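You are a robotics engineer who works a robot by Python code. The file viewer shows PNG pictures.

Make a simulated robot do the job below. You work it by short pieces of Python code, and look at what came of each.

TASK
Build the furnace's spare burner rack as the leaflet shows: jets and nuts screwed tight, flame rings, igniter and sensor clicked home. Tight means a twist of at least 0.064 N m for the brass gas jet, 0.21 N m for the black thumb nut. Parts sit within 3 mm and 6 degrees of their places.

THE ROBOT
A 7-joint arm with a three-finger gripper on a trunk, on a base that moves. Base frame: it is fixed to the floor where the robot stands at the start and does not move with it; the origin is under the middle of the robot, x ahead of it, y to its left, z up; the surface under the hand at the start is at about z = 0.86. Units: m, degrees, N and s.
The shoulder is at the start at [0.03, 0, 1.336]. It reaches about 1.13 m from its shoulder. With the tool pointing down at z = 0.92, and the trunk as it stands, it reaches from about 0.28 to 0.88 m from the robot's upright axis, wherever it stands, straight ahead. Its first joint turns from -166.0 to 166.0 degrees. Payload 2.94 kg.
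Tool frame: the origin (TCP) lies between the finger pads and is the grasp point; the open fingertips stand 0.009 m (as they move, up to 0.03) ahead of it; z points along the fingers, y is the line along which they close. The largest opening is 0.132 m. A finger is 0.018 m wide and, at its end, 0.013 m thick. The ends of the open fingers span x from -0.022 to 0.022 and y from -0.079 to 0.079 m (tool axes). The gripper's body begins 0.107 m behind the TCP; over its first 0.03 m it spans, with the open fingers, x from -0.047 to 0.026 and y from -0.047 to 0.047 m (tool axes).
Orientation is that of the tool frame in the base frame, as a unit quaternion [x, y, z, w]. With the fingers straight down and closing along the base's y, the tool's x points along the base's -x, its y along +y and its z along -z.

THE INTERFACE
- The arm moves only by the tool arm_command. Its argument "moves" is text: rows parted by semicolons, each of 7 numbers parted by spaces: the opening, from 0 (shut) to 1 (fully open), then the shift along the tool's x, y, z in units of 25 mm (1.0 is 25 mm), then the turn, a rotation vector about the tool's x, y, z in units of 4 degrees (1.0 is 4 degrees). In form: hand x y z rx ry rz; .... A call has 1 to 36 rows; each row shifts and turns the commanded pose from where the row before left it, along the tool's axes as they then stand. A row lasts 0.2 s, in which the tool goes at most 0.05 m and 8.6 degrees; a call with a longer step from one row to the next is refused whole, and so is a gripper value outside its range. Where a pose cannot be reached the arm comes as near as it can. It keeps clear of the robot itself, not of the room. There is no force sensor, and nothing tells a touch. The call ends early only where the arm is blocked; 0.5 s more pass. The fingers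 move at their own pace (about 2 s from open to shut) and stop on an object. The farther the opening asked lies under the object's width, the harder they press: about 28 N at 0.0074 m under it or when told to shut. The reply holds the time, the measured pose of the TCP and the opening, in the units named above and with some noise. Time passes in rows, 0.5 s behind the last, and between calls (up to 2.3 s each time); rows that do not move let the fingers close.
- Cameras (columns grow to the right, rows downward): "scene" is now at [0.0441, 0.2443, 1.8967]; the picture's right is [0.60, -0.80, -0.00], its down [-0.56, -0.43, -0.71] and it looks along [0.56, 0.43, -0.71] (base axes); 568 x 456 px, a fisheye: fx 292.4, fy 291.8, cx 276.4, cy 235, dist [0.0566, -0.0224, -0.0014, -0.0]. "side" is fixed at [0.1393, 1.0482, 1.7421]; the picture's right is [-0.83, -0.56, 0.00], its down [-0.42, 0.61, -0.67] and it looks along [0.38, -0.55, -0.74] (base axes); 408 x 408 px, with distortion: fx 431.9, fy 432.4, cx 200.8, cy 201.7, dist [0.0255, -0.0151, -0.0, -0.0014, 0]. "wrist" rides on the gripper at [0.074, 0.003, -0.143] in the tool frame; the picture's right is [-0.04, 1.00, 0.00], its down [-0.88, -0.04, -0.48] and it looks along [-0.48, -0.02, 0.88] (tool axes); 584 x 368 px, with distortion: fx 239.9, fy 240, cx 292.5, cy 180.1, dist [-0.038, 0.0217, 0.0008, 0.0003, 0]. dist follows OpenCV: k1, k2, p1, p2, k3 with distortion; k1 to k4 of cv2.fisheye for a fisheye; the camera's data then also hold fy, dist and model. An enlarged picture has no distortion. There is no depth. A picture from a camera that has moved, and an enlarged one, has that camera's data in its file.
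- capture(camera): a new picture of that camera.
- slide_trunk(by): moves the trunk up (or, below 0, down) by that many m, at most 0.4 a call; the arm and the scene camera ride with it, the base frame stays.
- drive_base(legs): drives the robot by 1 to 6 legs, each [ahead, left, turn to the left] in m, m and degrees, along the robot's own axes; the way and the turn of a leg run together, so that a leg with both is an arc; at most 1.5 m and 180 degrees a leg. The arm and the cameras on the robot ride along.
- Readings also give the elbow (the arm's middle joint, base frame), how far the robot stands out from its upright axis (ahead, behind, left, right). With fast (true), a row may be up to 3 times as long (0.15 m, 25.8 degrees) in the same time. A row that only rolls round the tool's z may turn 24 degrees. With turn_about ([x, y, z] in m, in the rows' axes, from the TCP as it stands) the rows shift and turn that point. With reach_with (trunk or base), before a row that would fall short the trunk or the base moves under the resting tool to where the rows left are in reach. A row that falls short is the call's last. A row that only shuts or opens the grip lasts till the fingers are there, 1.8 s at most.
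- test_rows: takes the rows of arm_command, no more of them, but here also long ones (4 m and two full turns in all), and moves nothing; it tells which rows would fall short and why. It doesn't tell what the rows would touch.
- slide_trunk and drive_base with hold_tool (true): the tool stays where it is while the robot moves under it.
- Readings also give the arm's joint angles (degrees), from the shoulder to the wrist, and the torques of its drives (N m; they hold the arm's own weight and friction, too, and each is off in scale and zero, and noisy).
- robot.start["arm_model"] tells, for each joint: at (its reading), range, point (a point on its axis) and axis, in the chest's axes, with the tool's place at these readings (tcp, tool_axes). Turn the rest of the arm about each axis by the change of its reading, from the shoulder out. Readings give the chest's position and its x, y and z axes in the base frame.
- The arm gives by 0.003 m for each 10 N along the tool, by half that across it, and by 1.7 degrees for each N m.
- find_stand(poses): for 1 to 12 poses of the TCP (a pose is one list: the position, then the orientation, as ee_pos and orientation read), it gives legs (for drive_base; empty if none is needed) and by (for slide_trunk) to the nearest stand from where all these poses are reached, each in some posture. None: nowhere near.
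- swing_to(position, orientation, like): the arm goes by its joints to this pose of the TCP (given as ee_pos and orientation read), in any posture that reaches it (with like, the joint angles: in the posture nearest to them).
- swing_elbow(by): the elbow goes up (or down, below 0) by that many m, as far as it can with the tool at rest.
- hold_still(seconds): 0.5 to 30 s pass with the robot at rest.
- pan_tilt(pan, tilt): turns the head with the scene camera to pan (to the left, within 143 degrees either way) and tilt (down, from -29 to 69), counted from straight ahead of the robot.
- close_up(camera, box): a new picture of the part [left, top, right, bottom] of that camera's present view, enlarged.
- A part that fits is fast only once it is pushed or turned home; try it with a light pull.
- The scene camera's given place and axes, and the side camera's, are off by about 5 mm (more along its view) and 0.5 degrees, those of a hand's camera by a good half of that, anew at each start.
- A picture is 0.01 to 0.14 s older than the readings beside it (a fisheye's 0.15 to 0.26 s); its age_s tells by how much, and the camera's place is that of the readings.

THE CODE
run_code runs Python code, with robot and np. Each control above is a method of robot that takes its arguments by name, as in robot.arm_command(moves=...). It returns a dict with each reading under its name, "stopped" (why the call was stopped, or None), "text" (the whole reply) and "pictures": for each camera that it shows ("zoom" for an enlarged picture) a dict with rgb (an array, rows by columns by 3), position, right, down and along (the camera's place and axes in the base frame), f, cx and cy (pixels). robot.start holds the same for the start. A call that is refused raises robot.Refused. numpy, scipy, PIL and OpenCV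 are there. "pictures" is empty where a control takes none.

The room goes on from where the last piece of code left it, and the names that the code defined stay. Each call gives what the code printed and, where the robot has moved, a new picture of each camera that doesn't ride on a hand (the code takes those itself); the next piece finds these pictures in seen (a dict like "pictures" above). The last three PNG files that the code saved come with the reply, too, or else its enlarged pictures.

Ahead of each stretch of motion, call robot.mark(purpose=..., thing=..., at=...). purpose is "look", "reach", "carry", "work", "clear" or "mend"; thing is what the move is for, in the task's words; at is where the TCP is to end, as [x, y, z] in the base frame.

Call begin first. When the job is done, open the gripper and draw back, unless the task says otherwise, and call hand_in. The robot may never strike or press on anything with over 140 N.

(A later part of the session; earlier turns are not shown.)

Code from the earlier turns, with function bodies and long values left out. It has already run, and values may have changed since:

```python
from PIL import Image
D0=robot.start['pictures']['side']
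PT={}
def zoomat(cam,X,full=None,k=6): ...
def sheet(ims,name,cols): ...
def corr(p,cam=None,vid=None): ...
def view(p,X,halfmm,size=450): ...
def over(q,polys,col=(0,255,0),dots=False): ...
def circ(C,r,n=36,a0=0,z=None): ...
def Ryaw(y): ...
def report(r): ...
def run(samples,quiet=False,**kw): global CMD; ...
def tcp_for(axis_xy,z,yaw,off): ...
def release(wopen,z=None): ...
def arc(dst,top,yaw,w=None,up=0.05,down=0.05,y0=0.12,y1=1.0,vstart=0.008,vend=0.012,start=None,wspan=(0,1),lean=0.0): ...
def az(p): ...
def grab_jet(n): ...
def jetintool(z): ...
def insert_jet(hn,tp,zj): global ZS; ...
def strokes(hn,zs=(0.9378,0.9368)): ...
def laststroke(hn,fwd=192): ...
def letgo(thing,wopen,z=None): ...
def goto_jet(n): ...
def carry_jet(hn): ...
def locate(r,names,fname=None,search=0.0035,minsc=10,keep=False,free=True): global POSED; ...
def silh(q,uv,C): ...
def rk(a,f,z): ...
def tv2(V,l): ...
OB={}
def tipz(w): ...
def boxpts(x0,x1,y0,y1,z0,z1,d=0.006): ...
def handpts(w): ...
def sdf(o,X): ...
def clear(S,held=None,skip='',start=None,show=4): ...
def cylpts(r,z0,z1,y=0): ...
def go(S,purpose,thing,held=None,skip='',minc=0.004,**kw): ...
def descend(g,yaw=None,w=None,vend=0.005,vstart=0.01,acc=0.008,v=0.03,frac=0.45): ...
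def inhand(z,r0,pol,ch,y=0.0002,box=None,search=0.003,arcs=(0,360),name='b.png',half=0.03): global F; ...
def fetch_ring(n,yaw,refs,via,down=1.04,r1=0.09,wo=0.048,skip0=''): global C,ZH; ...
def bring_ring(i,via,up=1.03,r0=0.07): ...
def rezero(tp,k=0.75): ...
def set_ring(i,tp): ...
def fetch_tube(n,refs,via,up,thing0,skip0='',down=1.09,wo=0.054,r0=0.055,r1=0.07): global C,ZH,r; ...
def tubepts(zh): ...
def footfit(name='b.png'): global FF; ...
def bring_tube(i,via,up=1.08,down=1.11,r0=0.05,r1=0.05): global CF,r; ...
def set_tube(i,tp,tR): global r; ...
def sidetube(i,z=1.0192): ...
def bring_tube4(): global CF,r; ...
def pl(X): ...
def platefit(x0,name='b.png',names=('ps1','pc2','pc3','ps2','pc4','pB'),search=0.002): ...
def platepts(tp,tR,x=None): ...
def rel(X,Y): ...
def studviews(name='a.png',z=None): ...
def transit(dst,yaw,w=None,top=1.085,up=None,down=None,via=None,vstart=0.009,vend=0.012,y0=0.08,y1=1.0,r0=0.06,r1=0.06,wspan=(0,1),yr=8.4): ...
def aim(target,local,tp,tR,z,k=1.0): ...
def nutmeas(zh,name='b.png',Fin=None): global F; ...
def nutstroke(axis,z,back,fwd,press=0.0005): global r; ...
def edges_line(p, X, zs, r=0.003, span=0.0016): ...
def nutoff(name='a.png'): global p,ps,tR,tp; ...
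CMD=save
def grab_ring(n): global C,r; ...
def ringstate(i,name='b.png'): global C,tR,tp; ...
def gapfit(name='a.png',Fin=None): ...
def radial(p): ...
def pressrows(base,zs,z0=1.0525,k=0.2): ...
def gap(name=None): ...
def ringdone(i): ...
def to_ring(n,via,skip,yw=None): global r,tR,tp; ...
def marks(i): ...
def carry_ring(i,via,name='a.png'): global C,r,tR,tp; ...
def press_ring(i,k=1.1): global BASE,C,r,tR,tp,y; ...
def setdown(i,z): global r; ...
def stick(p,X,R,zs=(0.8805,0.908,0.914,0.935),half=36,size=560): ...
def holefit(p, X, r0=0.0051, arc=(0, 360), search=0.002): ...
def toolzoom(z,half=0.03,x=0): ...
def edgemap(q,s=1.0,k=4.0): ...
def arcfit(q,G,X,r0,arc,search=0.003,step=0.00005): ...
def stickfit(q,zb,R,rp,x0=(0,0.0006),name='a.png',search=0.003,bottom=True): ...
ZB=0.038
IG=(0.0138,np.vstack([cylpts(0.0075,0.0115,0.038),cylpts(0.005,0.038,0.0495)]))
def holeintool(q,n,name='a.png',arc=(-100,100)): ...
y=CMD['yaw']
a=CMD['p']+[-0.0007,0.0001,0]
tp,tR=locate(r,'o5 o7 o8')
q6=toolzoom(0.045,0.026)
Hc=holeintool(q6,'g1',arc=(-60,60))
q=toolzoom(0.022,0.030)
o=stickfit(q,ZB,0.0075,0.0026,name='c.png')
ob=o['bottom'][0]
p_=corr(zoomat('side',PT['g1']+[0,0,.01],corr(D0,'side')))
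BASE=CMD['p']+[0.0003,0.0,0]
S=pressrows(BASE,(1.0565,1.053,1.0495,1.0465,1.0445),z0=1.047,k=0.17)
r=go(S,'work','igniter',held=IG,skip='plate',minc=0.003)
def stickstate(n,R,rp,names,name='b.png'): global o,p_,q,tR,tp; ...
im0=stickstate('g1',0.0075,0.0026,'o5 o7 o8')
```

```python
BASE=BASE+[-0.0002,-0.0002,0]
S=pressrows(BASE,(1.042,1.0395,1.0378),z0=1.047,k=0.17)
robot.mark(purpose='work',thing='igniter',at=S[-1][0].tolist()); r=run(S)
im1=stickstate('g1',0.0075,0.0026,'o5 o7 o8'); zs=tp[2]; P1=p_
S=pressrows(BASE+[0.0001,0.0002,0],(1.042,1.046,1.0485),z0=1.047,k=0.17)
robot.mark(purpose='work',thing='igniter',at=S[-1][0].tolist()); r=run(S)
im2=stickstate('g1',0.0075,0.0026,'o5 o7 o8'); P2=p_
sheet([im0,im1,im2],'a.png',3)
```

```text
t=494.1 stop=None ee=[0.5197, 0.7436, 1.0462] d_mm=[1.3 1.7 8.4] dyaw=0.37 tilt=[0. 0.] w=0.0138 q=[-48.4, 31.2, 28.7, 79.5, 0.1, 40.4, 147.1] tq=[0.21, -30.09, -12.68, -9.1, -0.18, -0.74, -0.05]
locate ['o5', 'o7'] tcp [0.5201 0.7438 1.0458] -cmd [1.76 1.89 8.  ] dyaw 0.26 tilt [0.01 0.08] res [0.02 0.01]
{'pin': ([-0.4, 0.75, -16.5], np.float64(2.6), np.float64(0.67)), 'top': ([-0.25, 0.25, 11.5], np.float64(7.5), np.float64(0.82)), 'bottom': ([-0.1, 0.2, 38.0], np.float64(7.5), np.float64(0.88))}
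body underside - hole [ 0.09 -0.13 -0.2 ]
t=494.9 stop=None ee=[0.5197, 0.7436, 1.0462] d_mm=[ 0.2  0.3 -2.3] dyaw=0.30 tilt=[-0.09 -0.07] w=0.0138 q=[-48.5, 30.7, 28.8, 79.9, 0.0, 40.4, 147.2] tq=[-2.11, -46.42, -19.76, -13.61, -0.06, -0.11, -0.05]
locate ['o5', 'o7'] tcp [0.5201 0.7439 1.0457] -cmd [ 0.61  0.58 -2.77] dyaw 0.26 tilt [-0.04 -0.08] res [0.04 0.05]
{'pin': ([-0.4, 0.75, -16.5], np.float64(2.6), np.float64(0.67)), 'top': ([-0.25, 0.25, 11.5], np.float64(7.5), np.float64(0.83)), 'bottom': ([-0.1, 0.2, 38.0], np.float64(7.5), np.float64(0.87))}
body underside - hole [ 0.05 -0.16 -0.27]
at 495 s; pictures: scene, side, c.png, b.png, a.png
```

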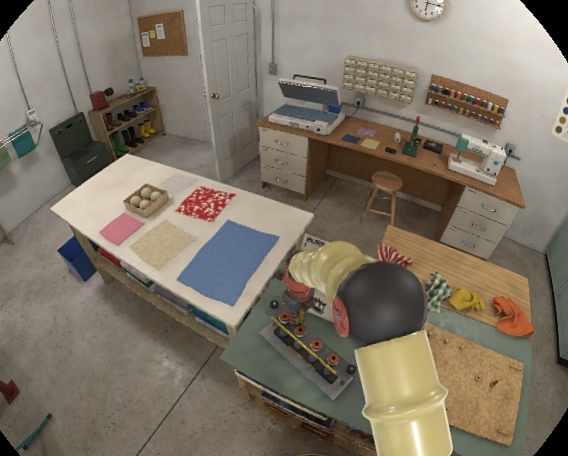

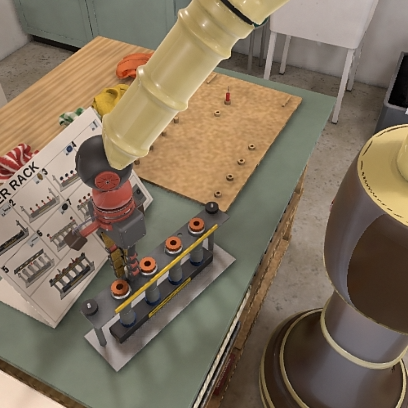

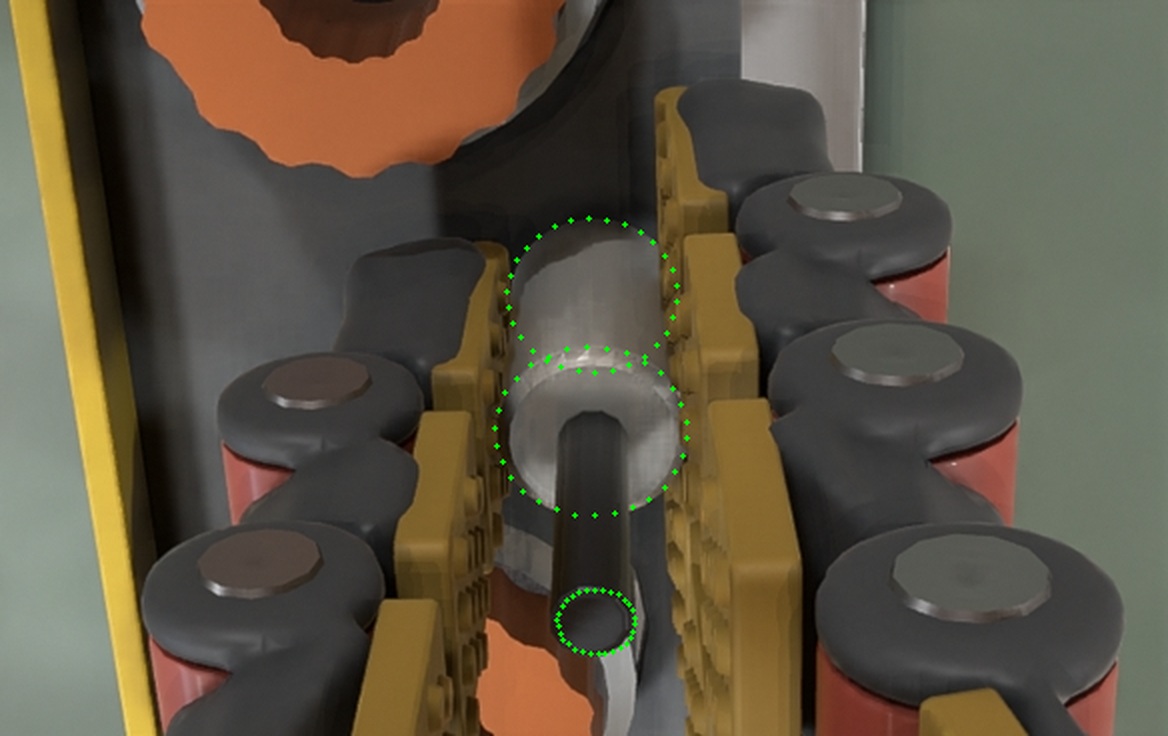

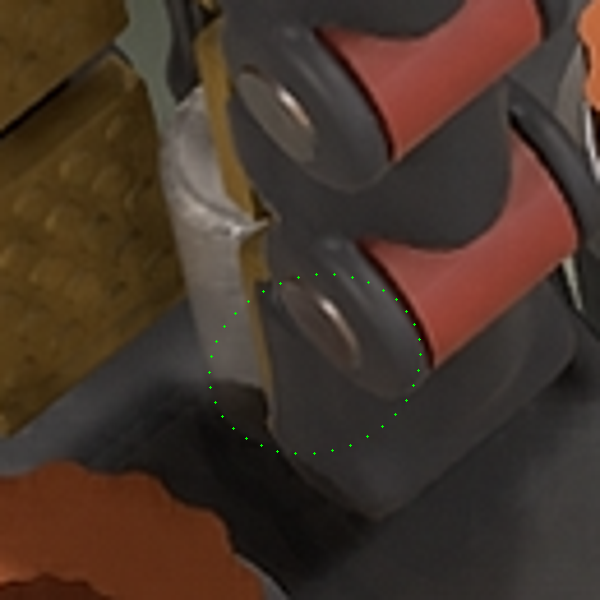

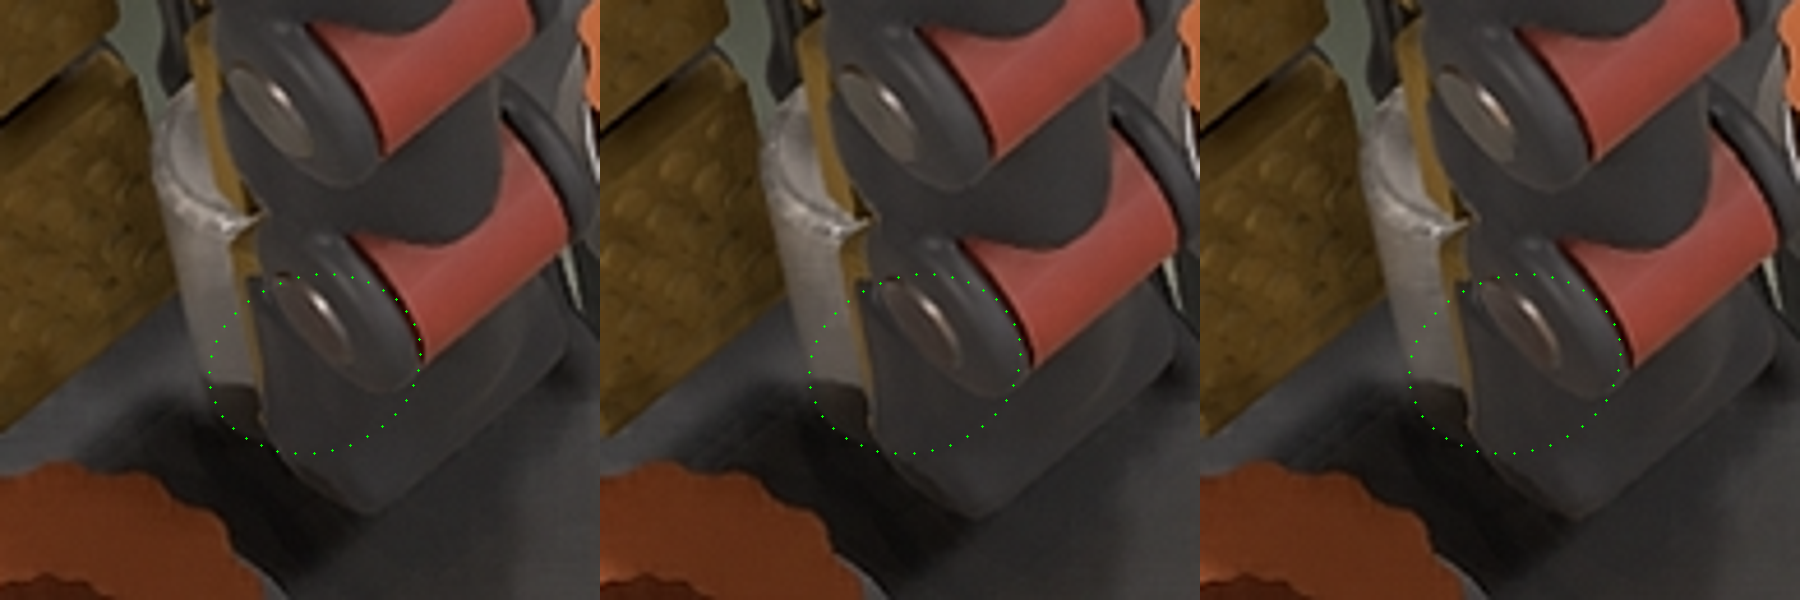

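```python
r=letgo('igniter',0.024,z=1.0462); report(r)
im3=stickstate('g1',0.0075,0.0026,'o5 o7 o8')
OB['IG']=('c',*PT['g1'][:2],0.0075,1.0355); OB['IGpin']=('c',*PT['g1'][:2],0.0027,1.063)
ST=np.array([0.,0.0004,0]); yw=CMD['yaw']
hv=tcp_for(PT['set'],0.951,yw,ST)+[-0.001,-0.0005,0]
S=transit(hv,yw,w=0.028,up=1.14,down=1.05,via=[[0.575,0.45,1.125]],r0=0.04,r1=0.05,wspan=(0.25,1),vstart=0.007,vend=0.008)
for s in S[:6]: print(np.round(s[0],4),s[2])
g=tcp_for(PT['set'],0.9185,yw,ST); clear([(g,yw,0.028)],start=dict(p=hv,yaw=yw,w=0.028))
r=go(S,'reach','sensor',minc=0.003)
q=toolzoom(0.044,0.026); zt=r['ee_pos'][2]*0.5+0.951*0.5
o=stickfit(q,zt-0.8805,0.0064,0.0015,x0=(0,0),search=0.004)
```

```text
t=496.0 stop=None ee=[0.5187, 0.7438, 1.047] d_mm=[-0.8  0.5  0.8] dyaw=0.30 tilt=[-0.1  -0.24] w=0.0245 q=[-48.5, 30.8, 28.7, 79.9, 0.0, 40.4, 147.3] tq=[-0.1, -42.48, -18.71, -12.43, 0.0, -0.2, -0.14]
locate ['o5', 'o7'] tcp [0.5195 0.744  1.0461] -cmd [-0.03  0.74 -0.1 ] dyaw 0.24 tilt [-0.11 -0.03] res [0.03 0.02]
{'pin': ([-0.35, 1.1, -16.5], np.float64(2.6), np.float64(0.81)), 'top': ([-0.15, 1.1, 11.5], np.float64(7.5), np.float64(0.98)), 'bottom': ([0.0, 1.05, 38.0], np.float64(7.5), np.float64(0.8))}
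body underside - hole [ 0.22 -0.    0.1 ]
[0.5195 0.7433 1.0585] 0.024
[0.5195 0.7433 1.0819] 0.024
[0.5199 0.7411 1.1162] 0.024
[0.5262 0.708  1.138 ] 0.024
[0.5344 0.6646 1.136 ] 0.024
[0.5426 0.6211 1.1338] 0.024
clearance mm: [('se', np.float64(6.6), 0), ('sehold', np.float64(8.7), 0), ('sepin', np.float64(11.0), 0), ('ighold', np.float64(49.1), 0)]
clearance mm: [('IG', np.float64(4.0), 0), ('T2', np.float64(5.5), 0), ('T1', np.float64(8.5), 0), ('IGpin', np.float64(8.7), 0)]
t=502.1 stop=None ee=[0.7696, -0.0302, 0.9529] d_mm=[2.9 2.  1.9] dyaw=0.37 tilt=[-0.16  0.01] w=0.0284 q=[24.1, 52.1, 23.8, 58.9, 0.1, 45.0, 74.5] tq=[-1.48, -51.65, -20.43, -13.39, -0.14, -0.13, -0.01]
{'pin': ([-1.35, 0.1, 16.95], np.float64(1.5), np.float64(0.94)), 'top': ([-1.25, 0.2, 44.95], np.float64(6.4), np.float64(0.99)), 'bottom': ([-1.25, 0.3, 71.45], np.float64(6.4), np.float64(0.95))}
at 502 s; pictures: scene, side, c.png, b.png, a.png
```

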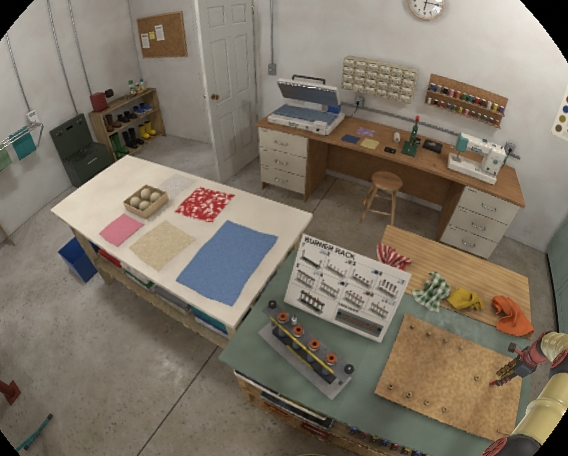

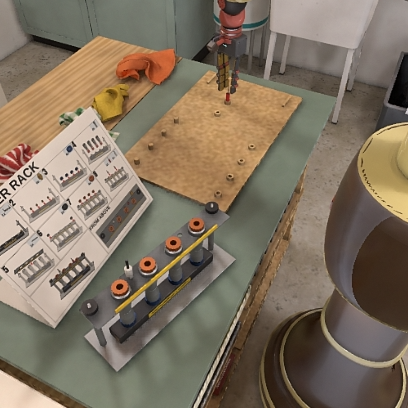

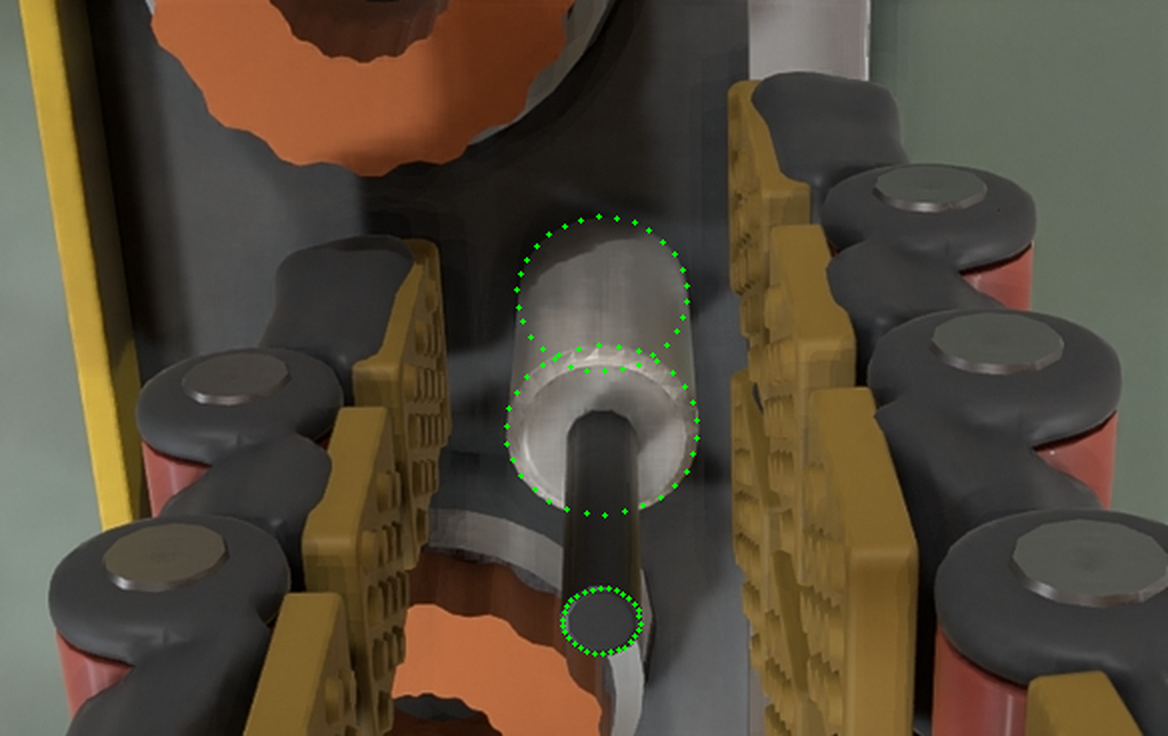

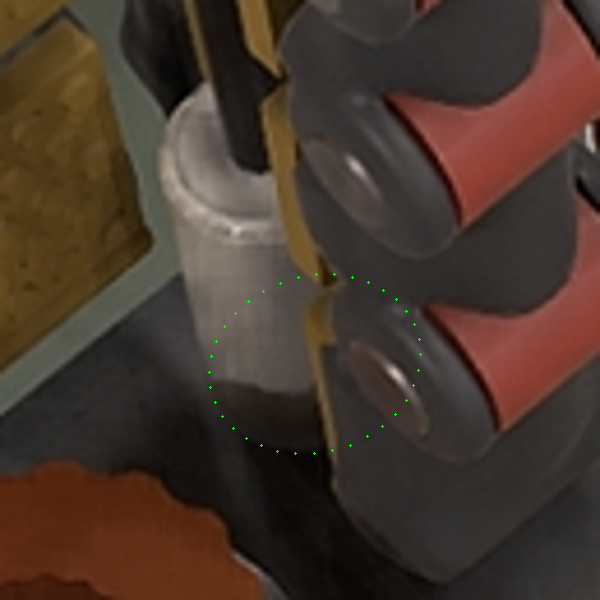

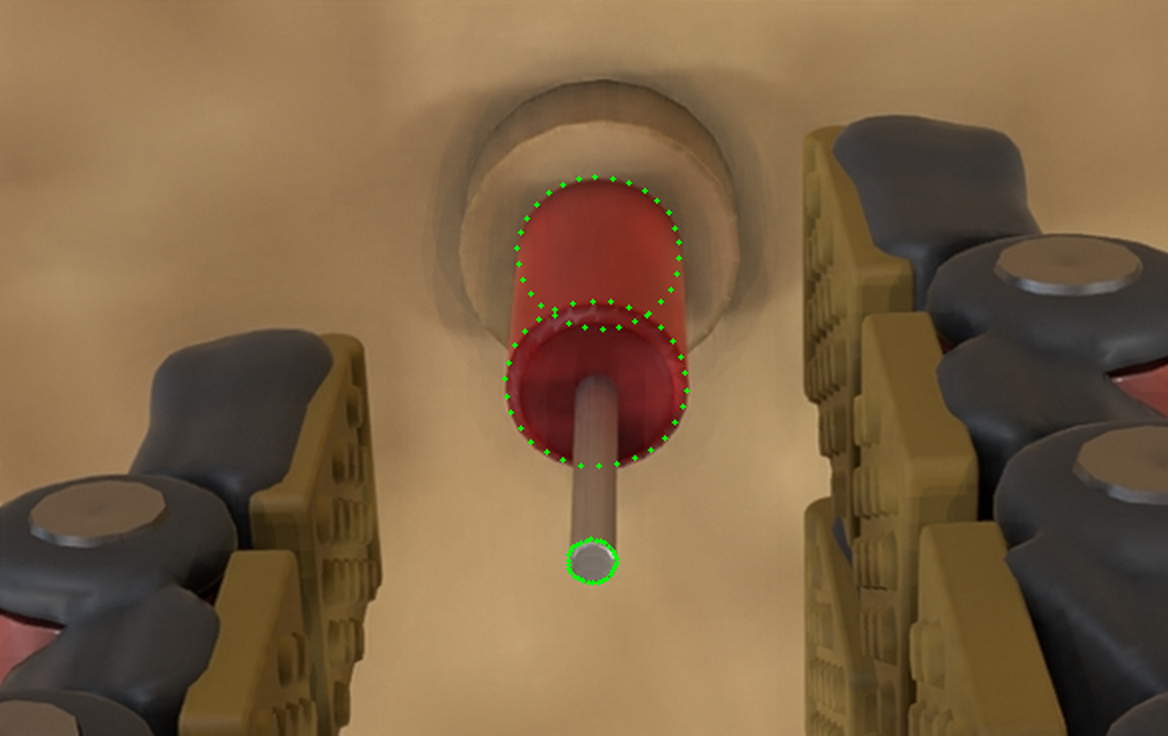

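```python
e=np.array([-0.00115,0.0002,0])-ST
g=CMD['p']+Ryaw(yw)@e*0.95; g[2]=0.9185
S=descend(g); S+=[(g,yw,CMD['w']),(g,yw,0.0)]
r=go(S,'reach','sensor',skip='se sepin')
q=toolzoom(0.012,0.026); o=stickfit(q,ZB,0.0064,0.0015)
```

```text
clearance mm: [('sehold', np.float64(8.5), 3), ('ighold', np.float64(45.0), 4), ('leaflet', np.float64(402.4), 2), ('plate', np.float64(503.9), 3)]
t=504.4 stop=None ee=[0.7692, -0.0313, 0.9201] d_mm=[2.8 1.9 1.6] dyaw=0.21 tilt=[-0.4   0.11] w=0.0116 q=[24.3, 56.1, 22.3, 58.2, 0.1, 43.3, 74.3] tq=[-0.71, -51.78, -19.79, -12.78, -0.09, -0.2, -0.03]
{'pin': ([1.1, 0.1, -16.5], np.float64(1.5), np.float64(0.91)), 'top': ([0.75, 0.15, 11.5], np.float64(6.4), np.float64(0.91)), 'bottom': ([1.1, 0.35, 38.0], np.float64(6.4), np.float64(0.8))}
at 504 s; pictures: scene, side, a.png
```

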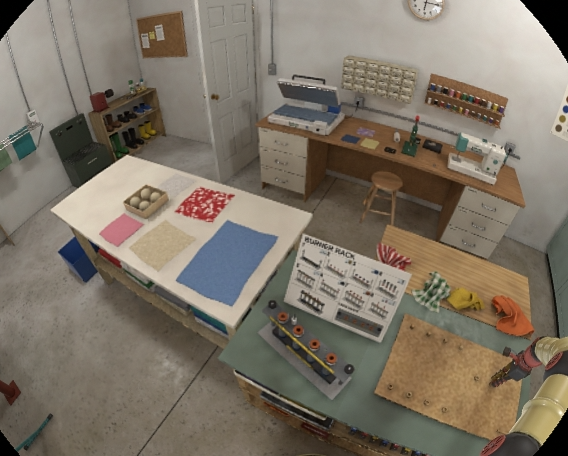

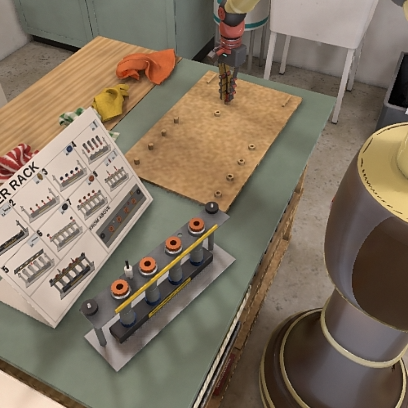

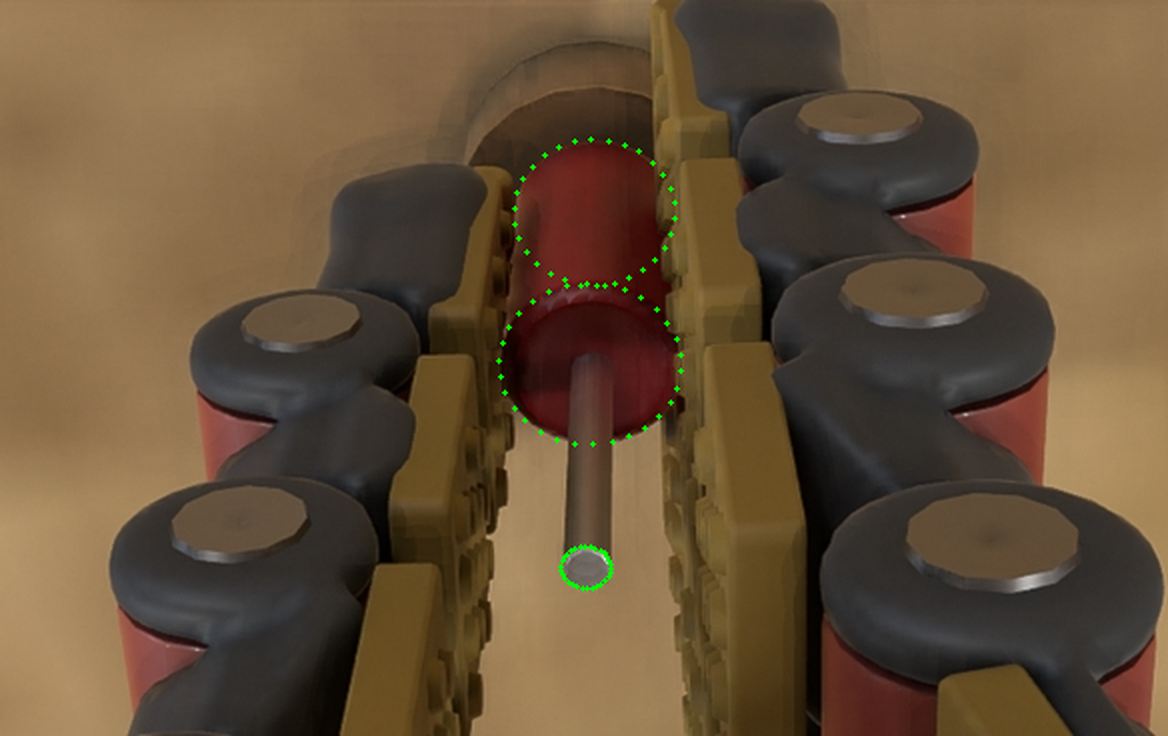

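```python
for k in ('se','sepin'): OB.pop(k,None)
ZB=0.0398
SE=(0.0116,np.vstack([cylpts(0.0064,0.013,0.040),cylpts(0.005,0.040,0.0515)]))
hv=tcp_for(PT['g2'],1.072,yw,np.array([0.0002,0.0002,0]))+[-0.0003,-0.0009,0]
S=transit(hv,yw,up=1.06,down=1.127,via=[[0.56,0.42,1.127]],r0=0.07,r1=0.035,vstart=0.005,vend=0.006)
r=go(S,'carry','sensor',held=SE,skip='sehold',minc=0.005)
tp,tR=locate(r,'o5 o6 o7 o8')
q=toolzoom(0.022,0.030); o=stickfit(q,ZB,0.0064,0.0015,name='c.png'); ob=o['bottom'][0]
q6=toolzoom(0.05,0.026); Hc=holeintool(q6,'g2')
print('hole - body, room axes',(tR@(Hc-ob)*1e3).round(2))
p_=corr(zoomat('side',PT['g2']+[0,0,.015],corr(D0,'side'))); qs=view(p_,PT['g2']+[0,0,.022],35,700)
over(qs,[circ(PT['g2'],0.0052,24),circ(tp+tR@ob,0.0064,24),circ(tp+tR@o['top'][0],0.0064,24)],dots=True).save('b.png')
```

```text
clearance mm: [('T4', np.float64(12.7), 21), ('plate', np.float64(13.5), 21), ('F4', np.float64(14.3), 21), ('T3', np.float64(16.0), 21)]
t=509.9 stop=None ee=[0.4978, 0.6049, 1.0731] d_mm=[-0.3  0.2  1.1] dyaw=0.21 tilt=[-0.32  0.02] w=0.0116 q=[-39.9, 15.2, 34.1, 97.3, 0.5, 33.3, 138.3] tq=[-1.62, -34.26, -16.7, -11.06, -0.14, -0.27, 0.07]
locate ['o6', 'o7'] tcp [0.4991 0.6043 1.072 ] -cmd [ 1.03 -0.32  0.02] dyaw 0.30 tilt [-0.33  0.23] res [0.05 0.03]
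{'pin': ([-0.05, 0.0, -14.7], np.float64(1.5), np.float64(0.83)), 'top': ([0.2, 0.0, 13.3], np.float64(6.4), np.float64(0.88)), 'bottom': ([0.05, 0.25, 39.8], np.float64(6.4), np.float64(0.89))}
hole in tool: from landmarks [ 1.1  -0.31 64.03] seen [ 1.2  -0.36 64.02] 0.97
hole - body, room axes [ -0.57   1.32 -24.22]
at 510 s; pictures: scene, side, c.png, a.png, b.png
```

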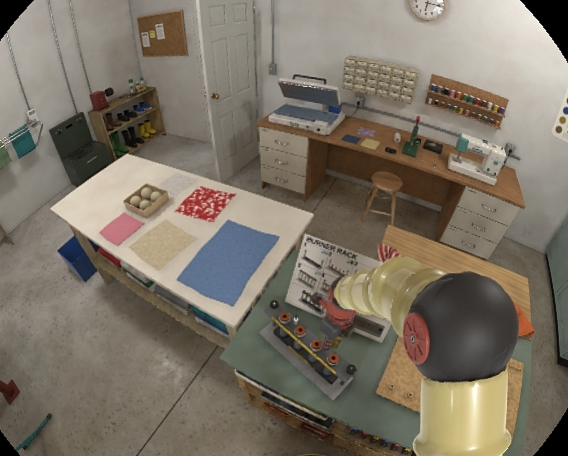

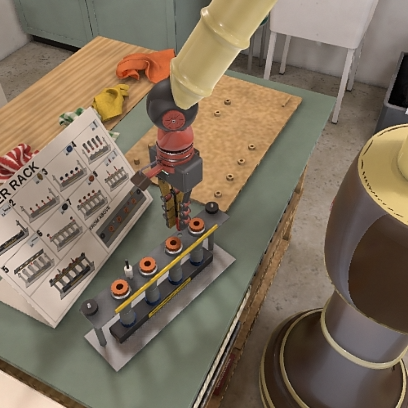

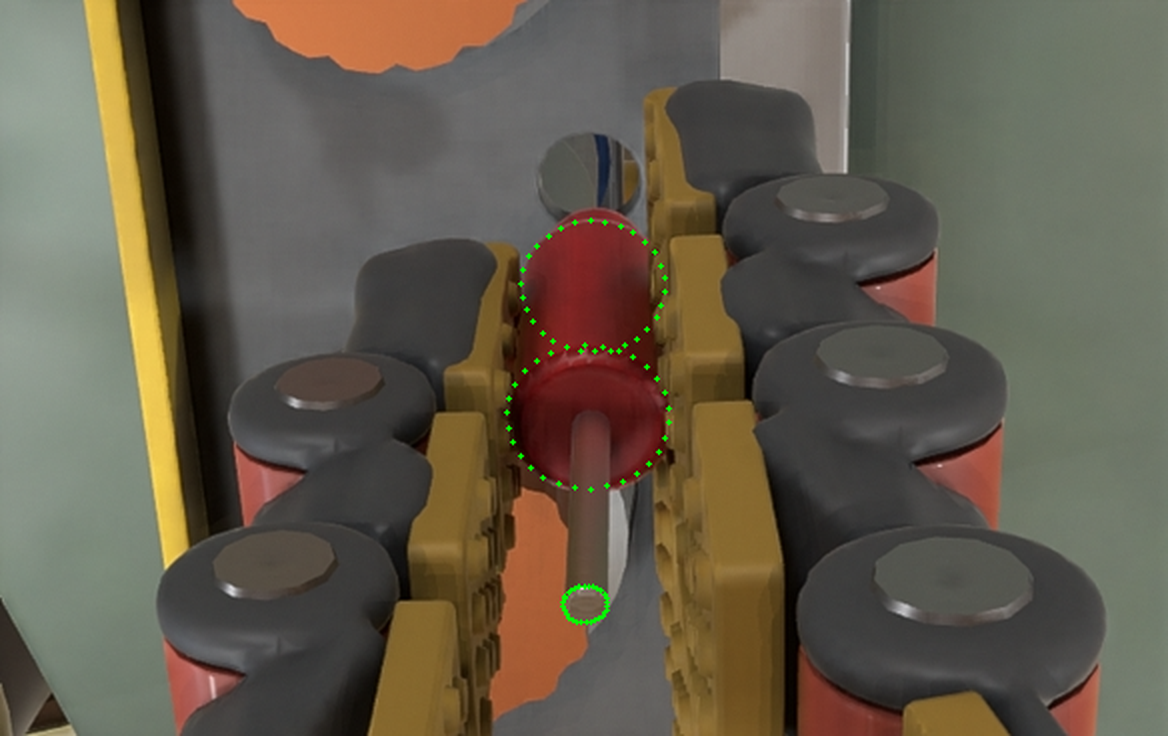

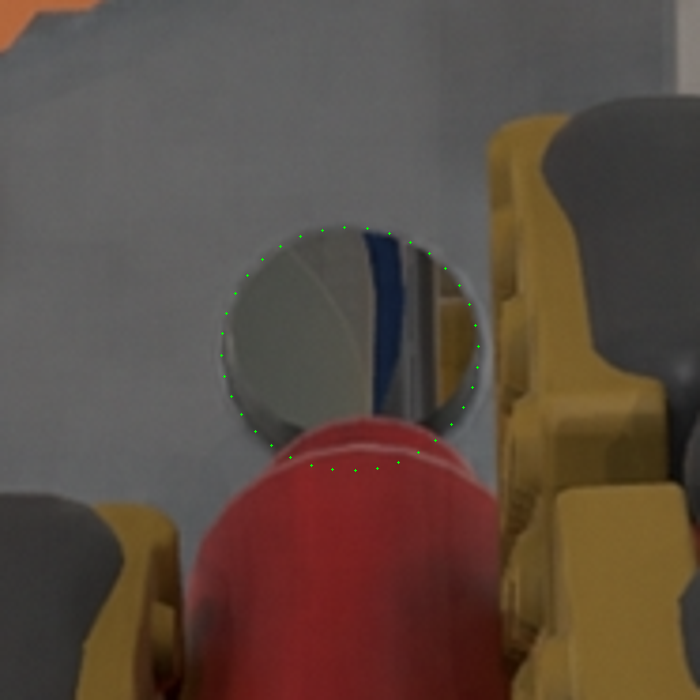

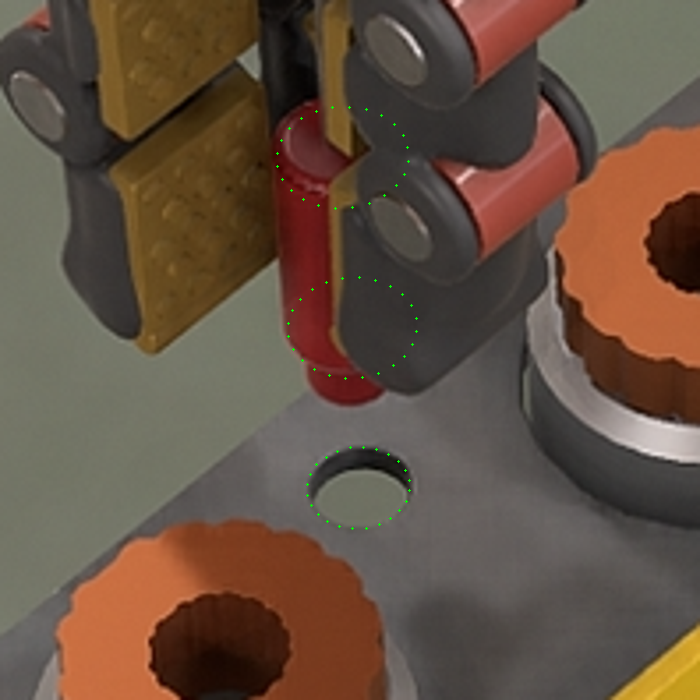

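```python
y=CMD['yaw']; a=CMD['p']+[-0.0006,0.0010,0]
S=[(np.r_[a[:2],z],y,0.) for z in (1.067,1.062,1.0592)]
r=go(S,'carry','sensor',held=SE,skip='plate',minc=0.003)
tp,tR=locate(r,'o6 o7')
q=toolzoom(0.022,0.030); o=stickfit(q,ZB,0.0064,0.0015,name='c.png'); ob=o['bottom'][0]
q6=toolzoom(0.045,0.026); Hc=holeintool(q6,'g2',arc=(-60,60))
print('hole - body, room axes',(tR@(Hc-ob)*1e3).round(2))
p_=corr(zoomat('side',PT['g2']+[0,0,.015],corr(D0,'side'))); qs=view(p_,PT['g2']+[0,0,.01],22,700)
over(qs,[circ(PT['g2'],0.0052,24),circ(tp+tR@ob,0.0064,24)],dots=True).save('b.png')
```

```text
clearance mm: [('F4', np.float64(8.0), 2), ('F3', np.float64(9.1), 2), ('T4', np.float64(11.6), 2), ('T3', np.float64(12.0), 2)]
t=511.0 stop=None ee=[0.4964, 0.6054, 1.0605] d_mm=[-1.1 -0.3  1.3] dyaw=0.21 tilt=[-0.25 -0.06] w=0.0116 q=[-40.1, 16.3, 34.7, 96.9, 0.4, 32.0, 138.5] tq=[-1.24, -35.23, -16.26, -10.23, -0.2, -0.19, 0.07]
locate ['o6', 'o7'] tcp [0.4981 0.605  1.059 ] -cmd [ 0.62 -0.7  -0.21] dyaw 0.26 tilt [-0.24  0.17] res [0.05 0.03]
{'pin': ([-0.05, 0.05, -14.7], np.float64(1.5), np.float64(0.87)), 'top': ([0.0, -0.05, 13.3], np.float64(6.4), np.float64(0.88)), 'bottom': ([0.05, 0.3, 39.8], np.float64(6.4), np.float64(0.8))}
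hole in tool: from landmarks [ 0.71  0.63 50.99] seen [ 0.66  0.58 50.99] 0.99
hole - body, room axes [  0.32   0.6  -11.19]
at 511 s; pictures: scene, side, c.png, a.png, b.png
```

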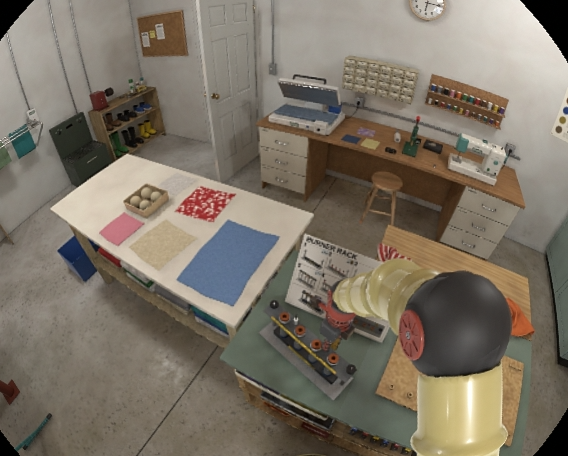

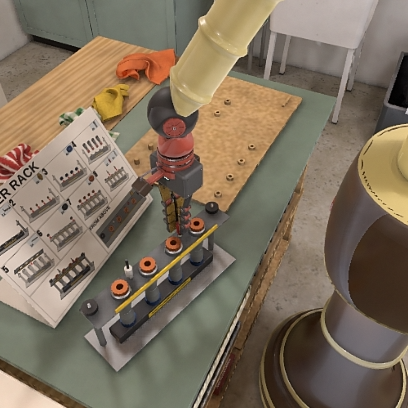

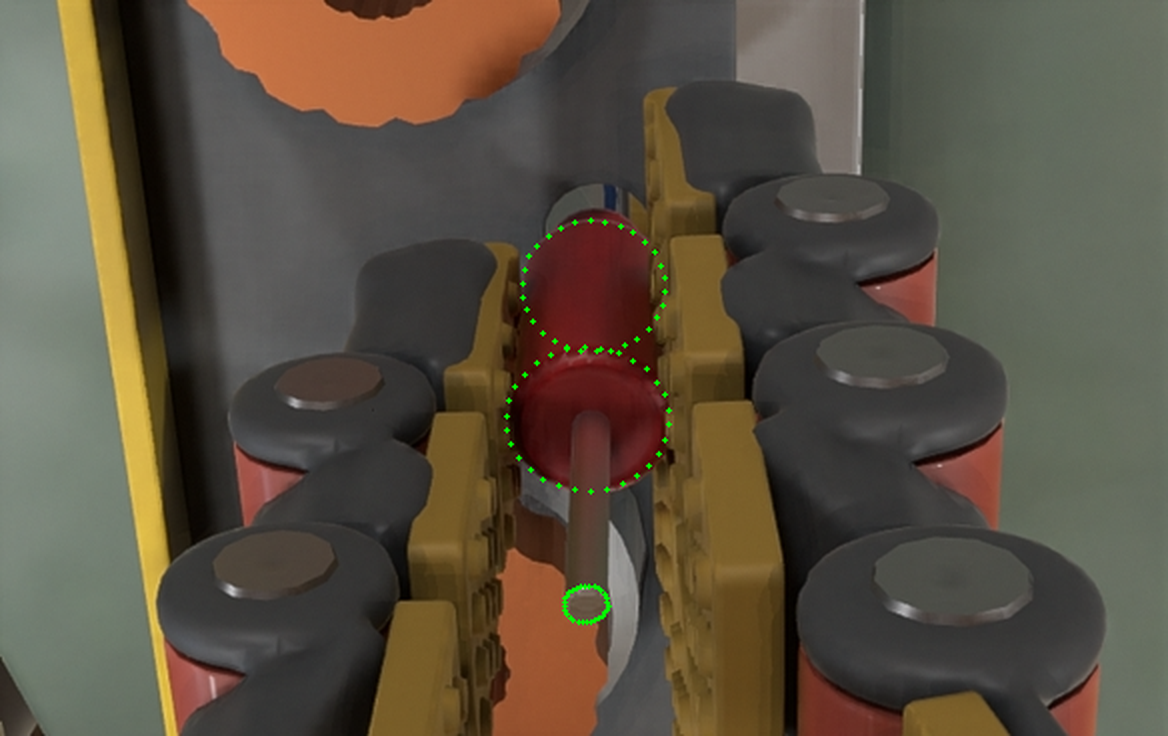

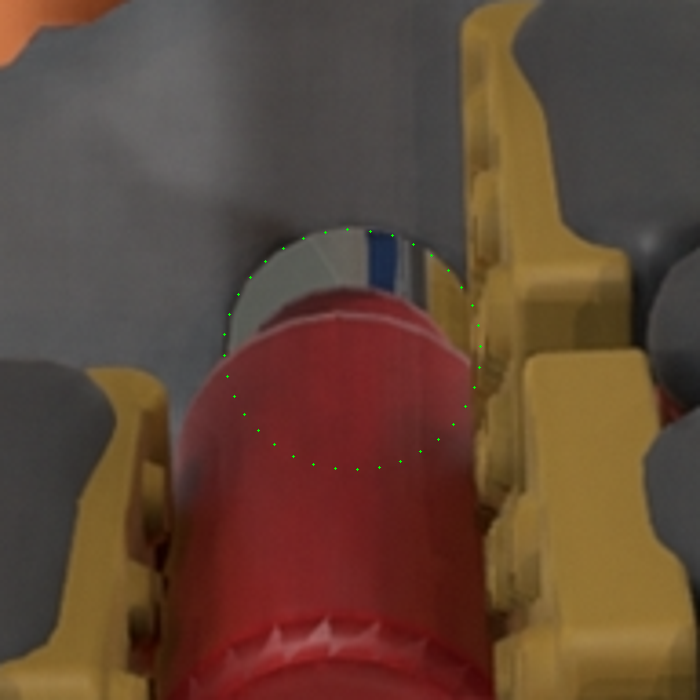

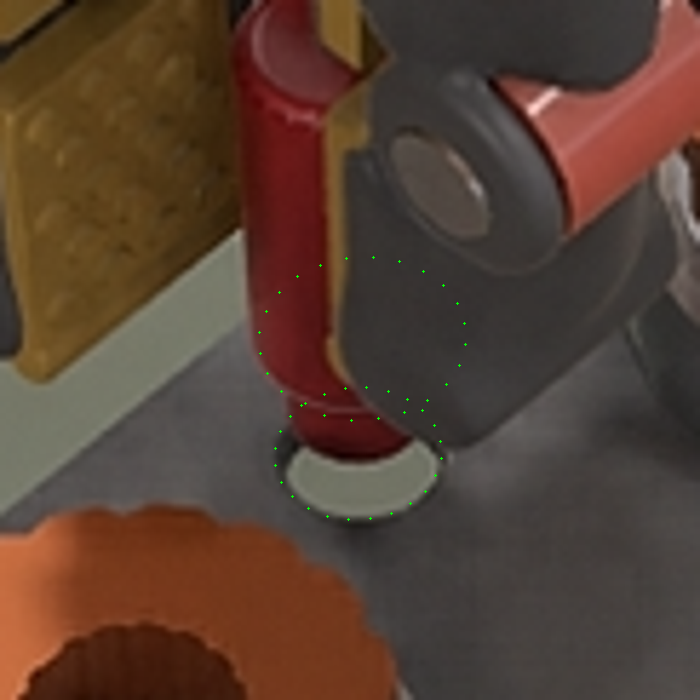

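```python
BASE=CMD['p']+[0.0001,0.0001,0]
S=pressrows(BASE,(1.057,1.054,1.051,1.048,1.046),z0=1.0485,k=0.17)
r=go(S,'work','sensor',held=SE,skip='plate',minc=0.003)
im0=stickstate('g2',0.0064,0.0015,'o6 o7')
```

```text
clearance mm: [('T4', np.float64(4.7), 4), ('T3', np.float64(5.9), 4), ('F4', np.float64(7.7), 4), ('F3', np.float64(9.0), 4)]
t=512.2 stop=None ee=[0.4986, 0.6051, 1.047] d_mm=[ 1.3 -0.4  1. ] dyaw=0.21 tilt=[-0.25 -0.06] w=0.0116 q=[-40.1, 17.5, 35.3, 96.4, 0.3, 30.9, 138.6] tq=[-2.9, -34.57, -16.22, -10.47, 0.06, -0.31, 0.12]
locate ['o6', 'o7'] tcp [0.4983 0.6048 1.0462] -cmd [ 0.99 -0.66  0.19] dyaw 0.21 tilt [-0.33  0.08] res [0.04 0.03]
{'pin': ([-0.35, 0.05, -14.7], np.float64(1.5), np.float64(0.96)), 'top': ([-0.05, 0.05, 13.3], np.float64(6.4), np.float64(0.86)), 'bottom': ([0.4, 0.35, 39.8], np.float64(6.4), np.float64(0.68))}
body underside - hole [-0.18 -0.5  -1.61]
at 512 s; pictures: scene, side, c.png, b.png
```

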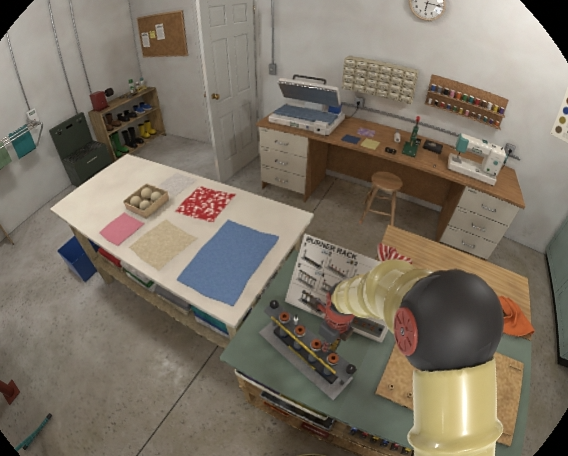

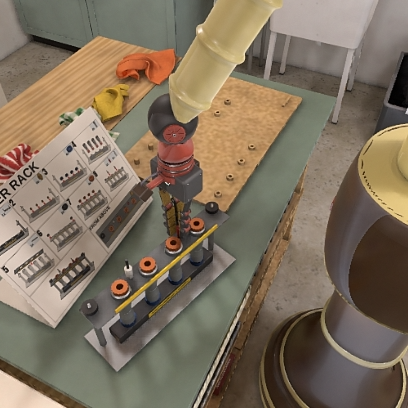

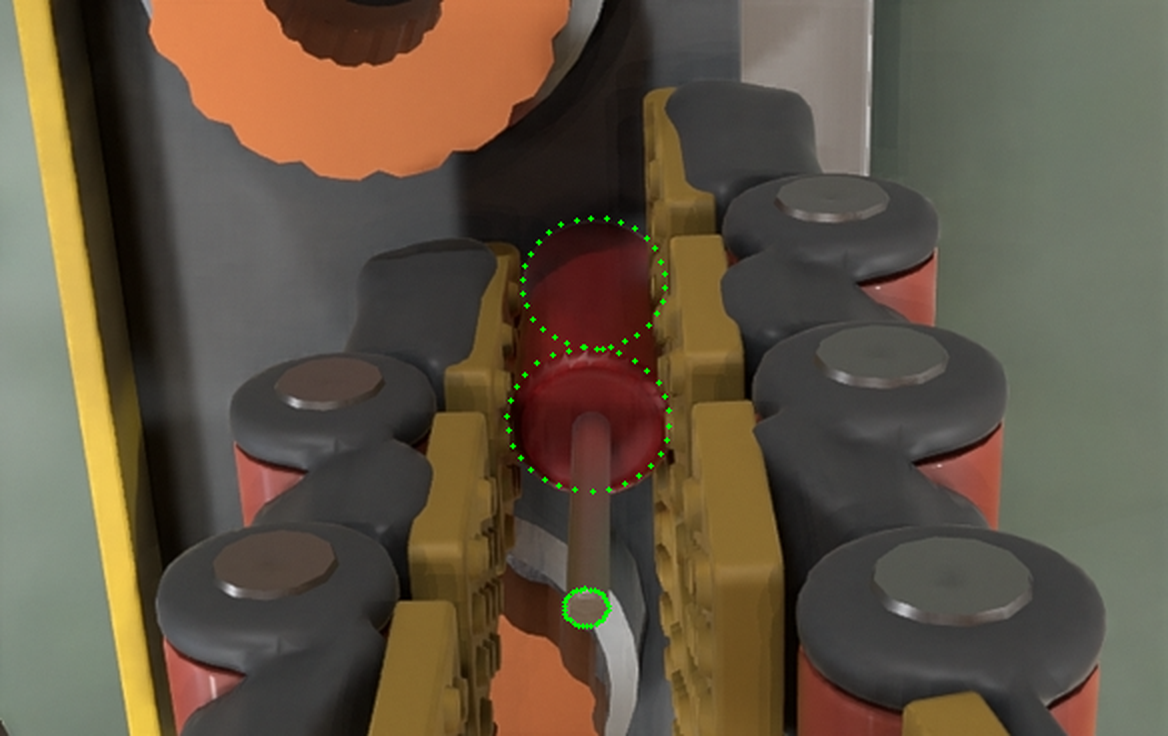

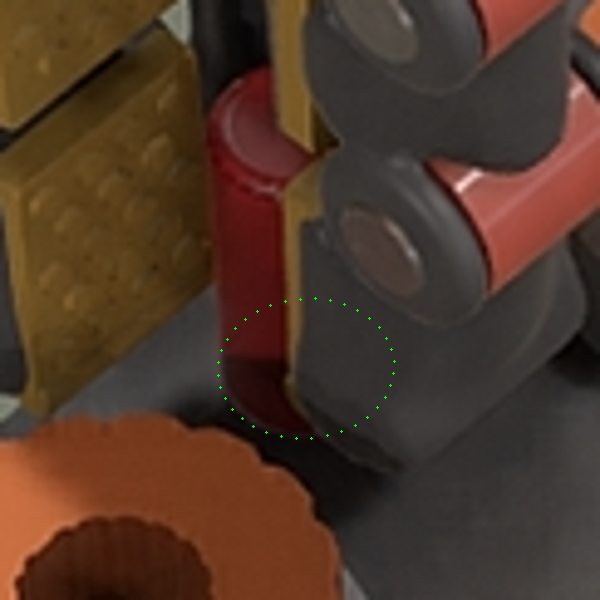

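```python
ZB=0.0385
S=pressrows(BASE,(1.043,1.040,1.0372),z0=1.0465,k=0.17)
robot.mark(purpose='work',thing='sensor',at=S[-1][0].tolist()); r=run(S)
im1=stickstate('g2',0.0064,0.0015,'o6 o7'); zs=tp[2]; P1=p_
zp=min(1.0485,zs+0.0027)
S=pressrows(BASE+[0.0001,0.0,0],(1.0415,zs,zp),z0=1.0465,k=0.17)
robot.mark(purpose='work',thing='sensor',at=S[-1][0].tolist()); r=run(S)
im2=stickstate('g2',0.0064,0.0015,'o6 o7'); P2=p_
sheet([im0,im1,im2],'a.png',3)
```

```text
t=513.0 stop=None ee=[0.4986, 0.6052, 1.0469] d_mm=[2.2 0.5 9.7] dyaw=0.05 tilt=[0.01 0.16] w=0.0116 q=[-40.1, 17.9, 35.3, 96.0, 0.3, 30.8, 138.6] tq=[-1.64, -21.57, -10.11, -7.39, 0.11, -1.32, 0.06]
locate ['o6', 'o7'] tcp [0.4982 0.6048 1.0461] -cmd [1.8  0.07 8.87] dyaw 0.22 tilt [-0.19  0.25] res [0.03 0.03]
{'pin': ([0.45, 0.25, -16.0], np.float64(1.5), np.float64(0.95)), 'top': ([1.25, -0.2, 12.0], np.float64(6.4), np.float64(0.82)), 'bottom': ([0.5, 0.15, 38.5], np.float64(6.4), np.float64(0.62))}
body underside - hole [-0.34 -0.27 -0.43]
t=513.9 stop=None ee=[0.4987, 0.6053, 1.0468] d_mm=[ 1.  -0.5 -1.7] dyaw=0.21 tilt=[-0.25 -0.06] w=0.0116 q=[-40.1, 17.4, 35.3, 96.4, 0.2, 30.9, 138.7] tq=[-1.93, -38.41, -18.89, -12.69, -0.02, -0.59, 0.06]
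locate ['o6', 'o7'] tcp [0.4983 0.605  1.0461] -cmd [ 0.63 -0.73 -2.41] dyaw 0.26 tilt [-0.35  0.01] res [0.03 0.04]
{'pin': ([0.15, 0.2, -16.0], np.float64(1.5), np.float64(0.96)), 'top': ([1.1, -0.2, 12.0], np.float64(6.4), np.float64(0.86)), 'bottom': ([0.45, 0.15, 38.5], np.float64(6.4), np.float64(0.66))}
body underside - hole [-0.32 -0.27 -0.41]
at 514 s; pictures: scene, side, c.png, b.png, a.png
```

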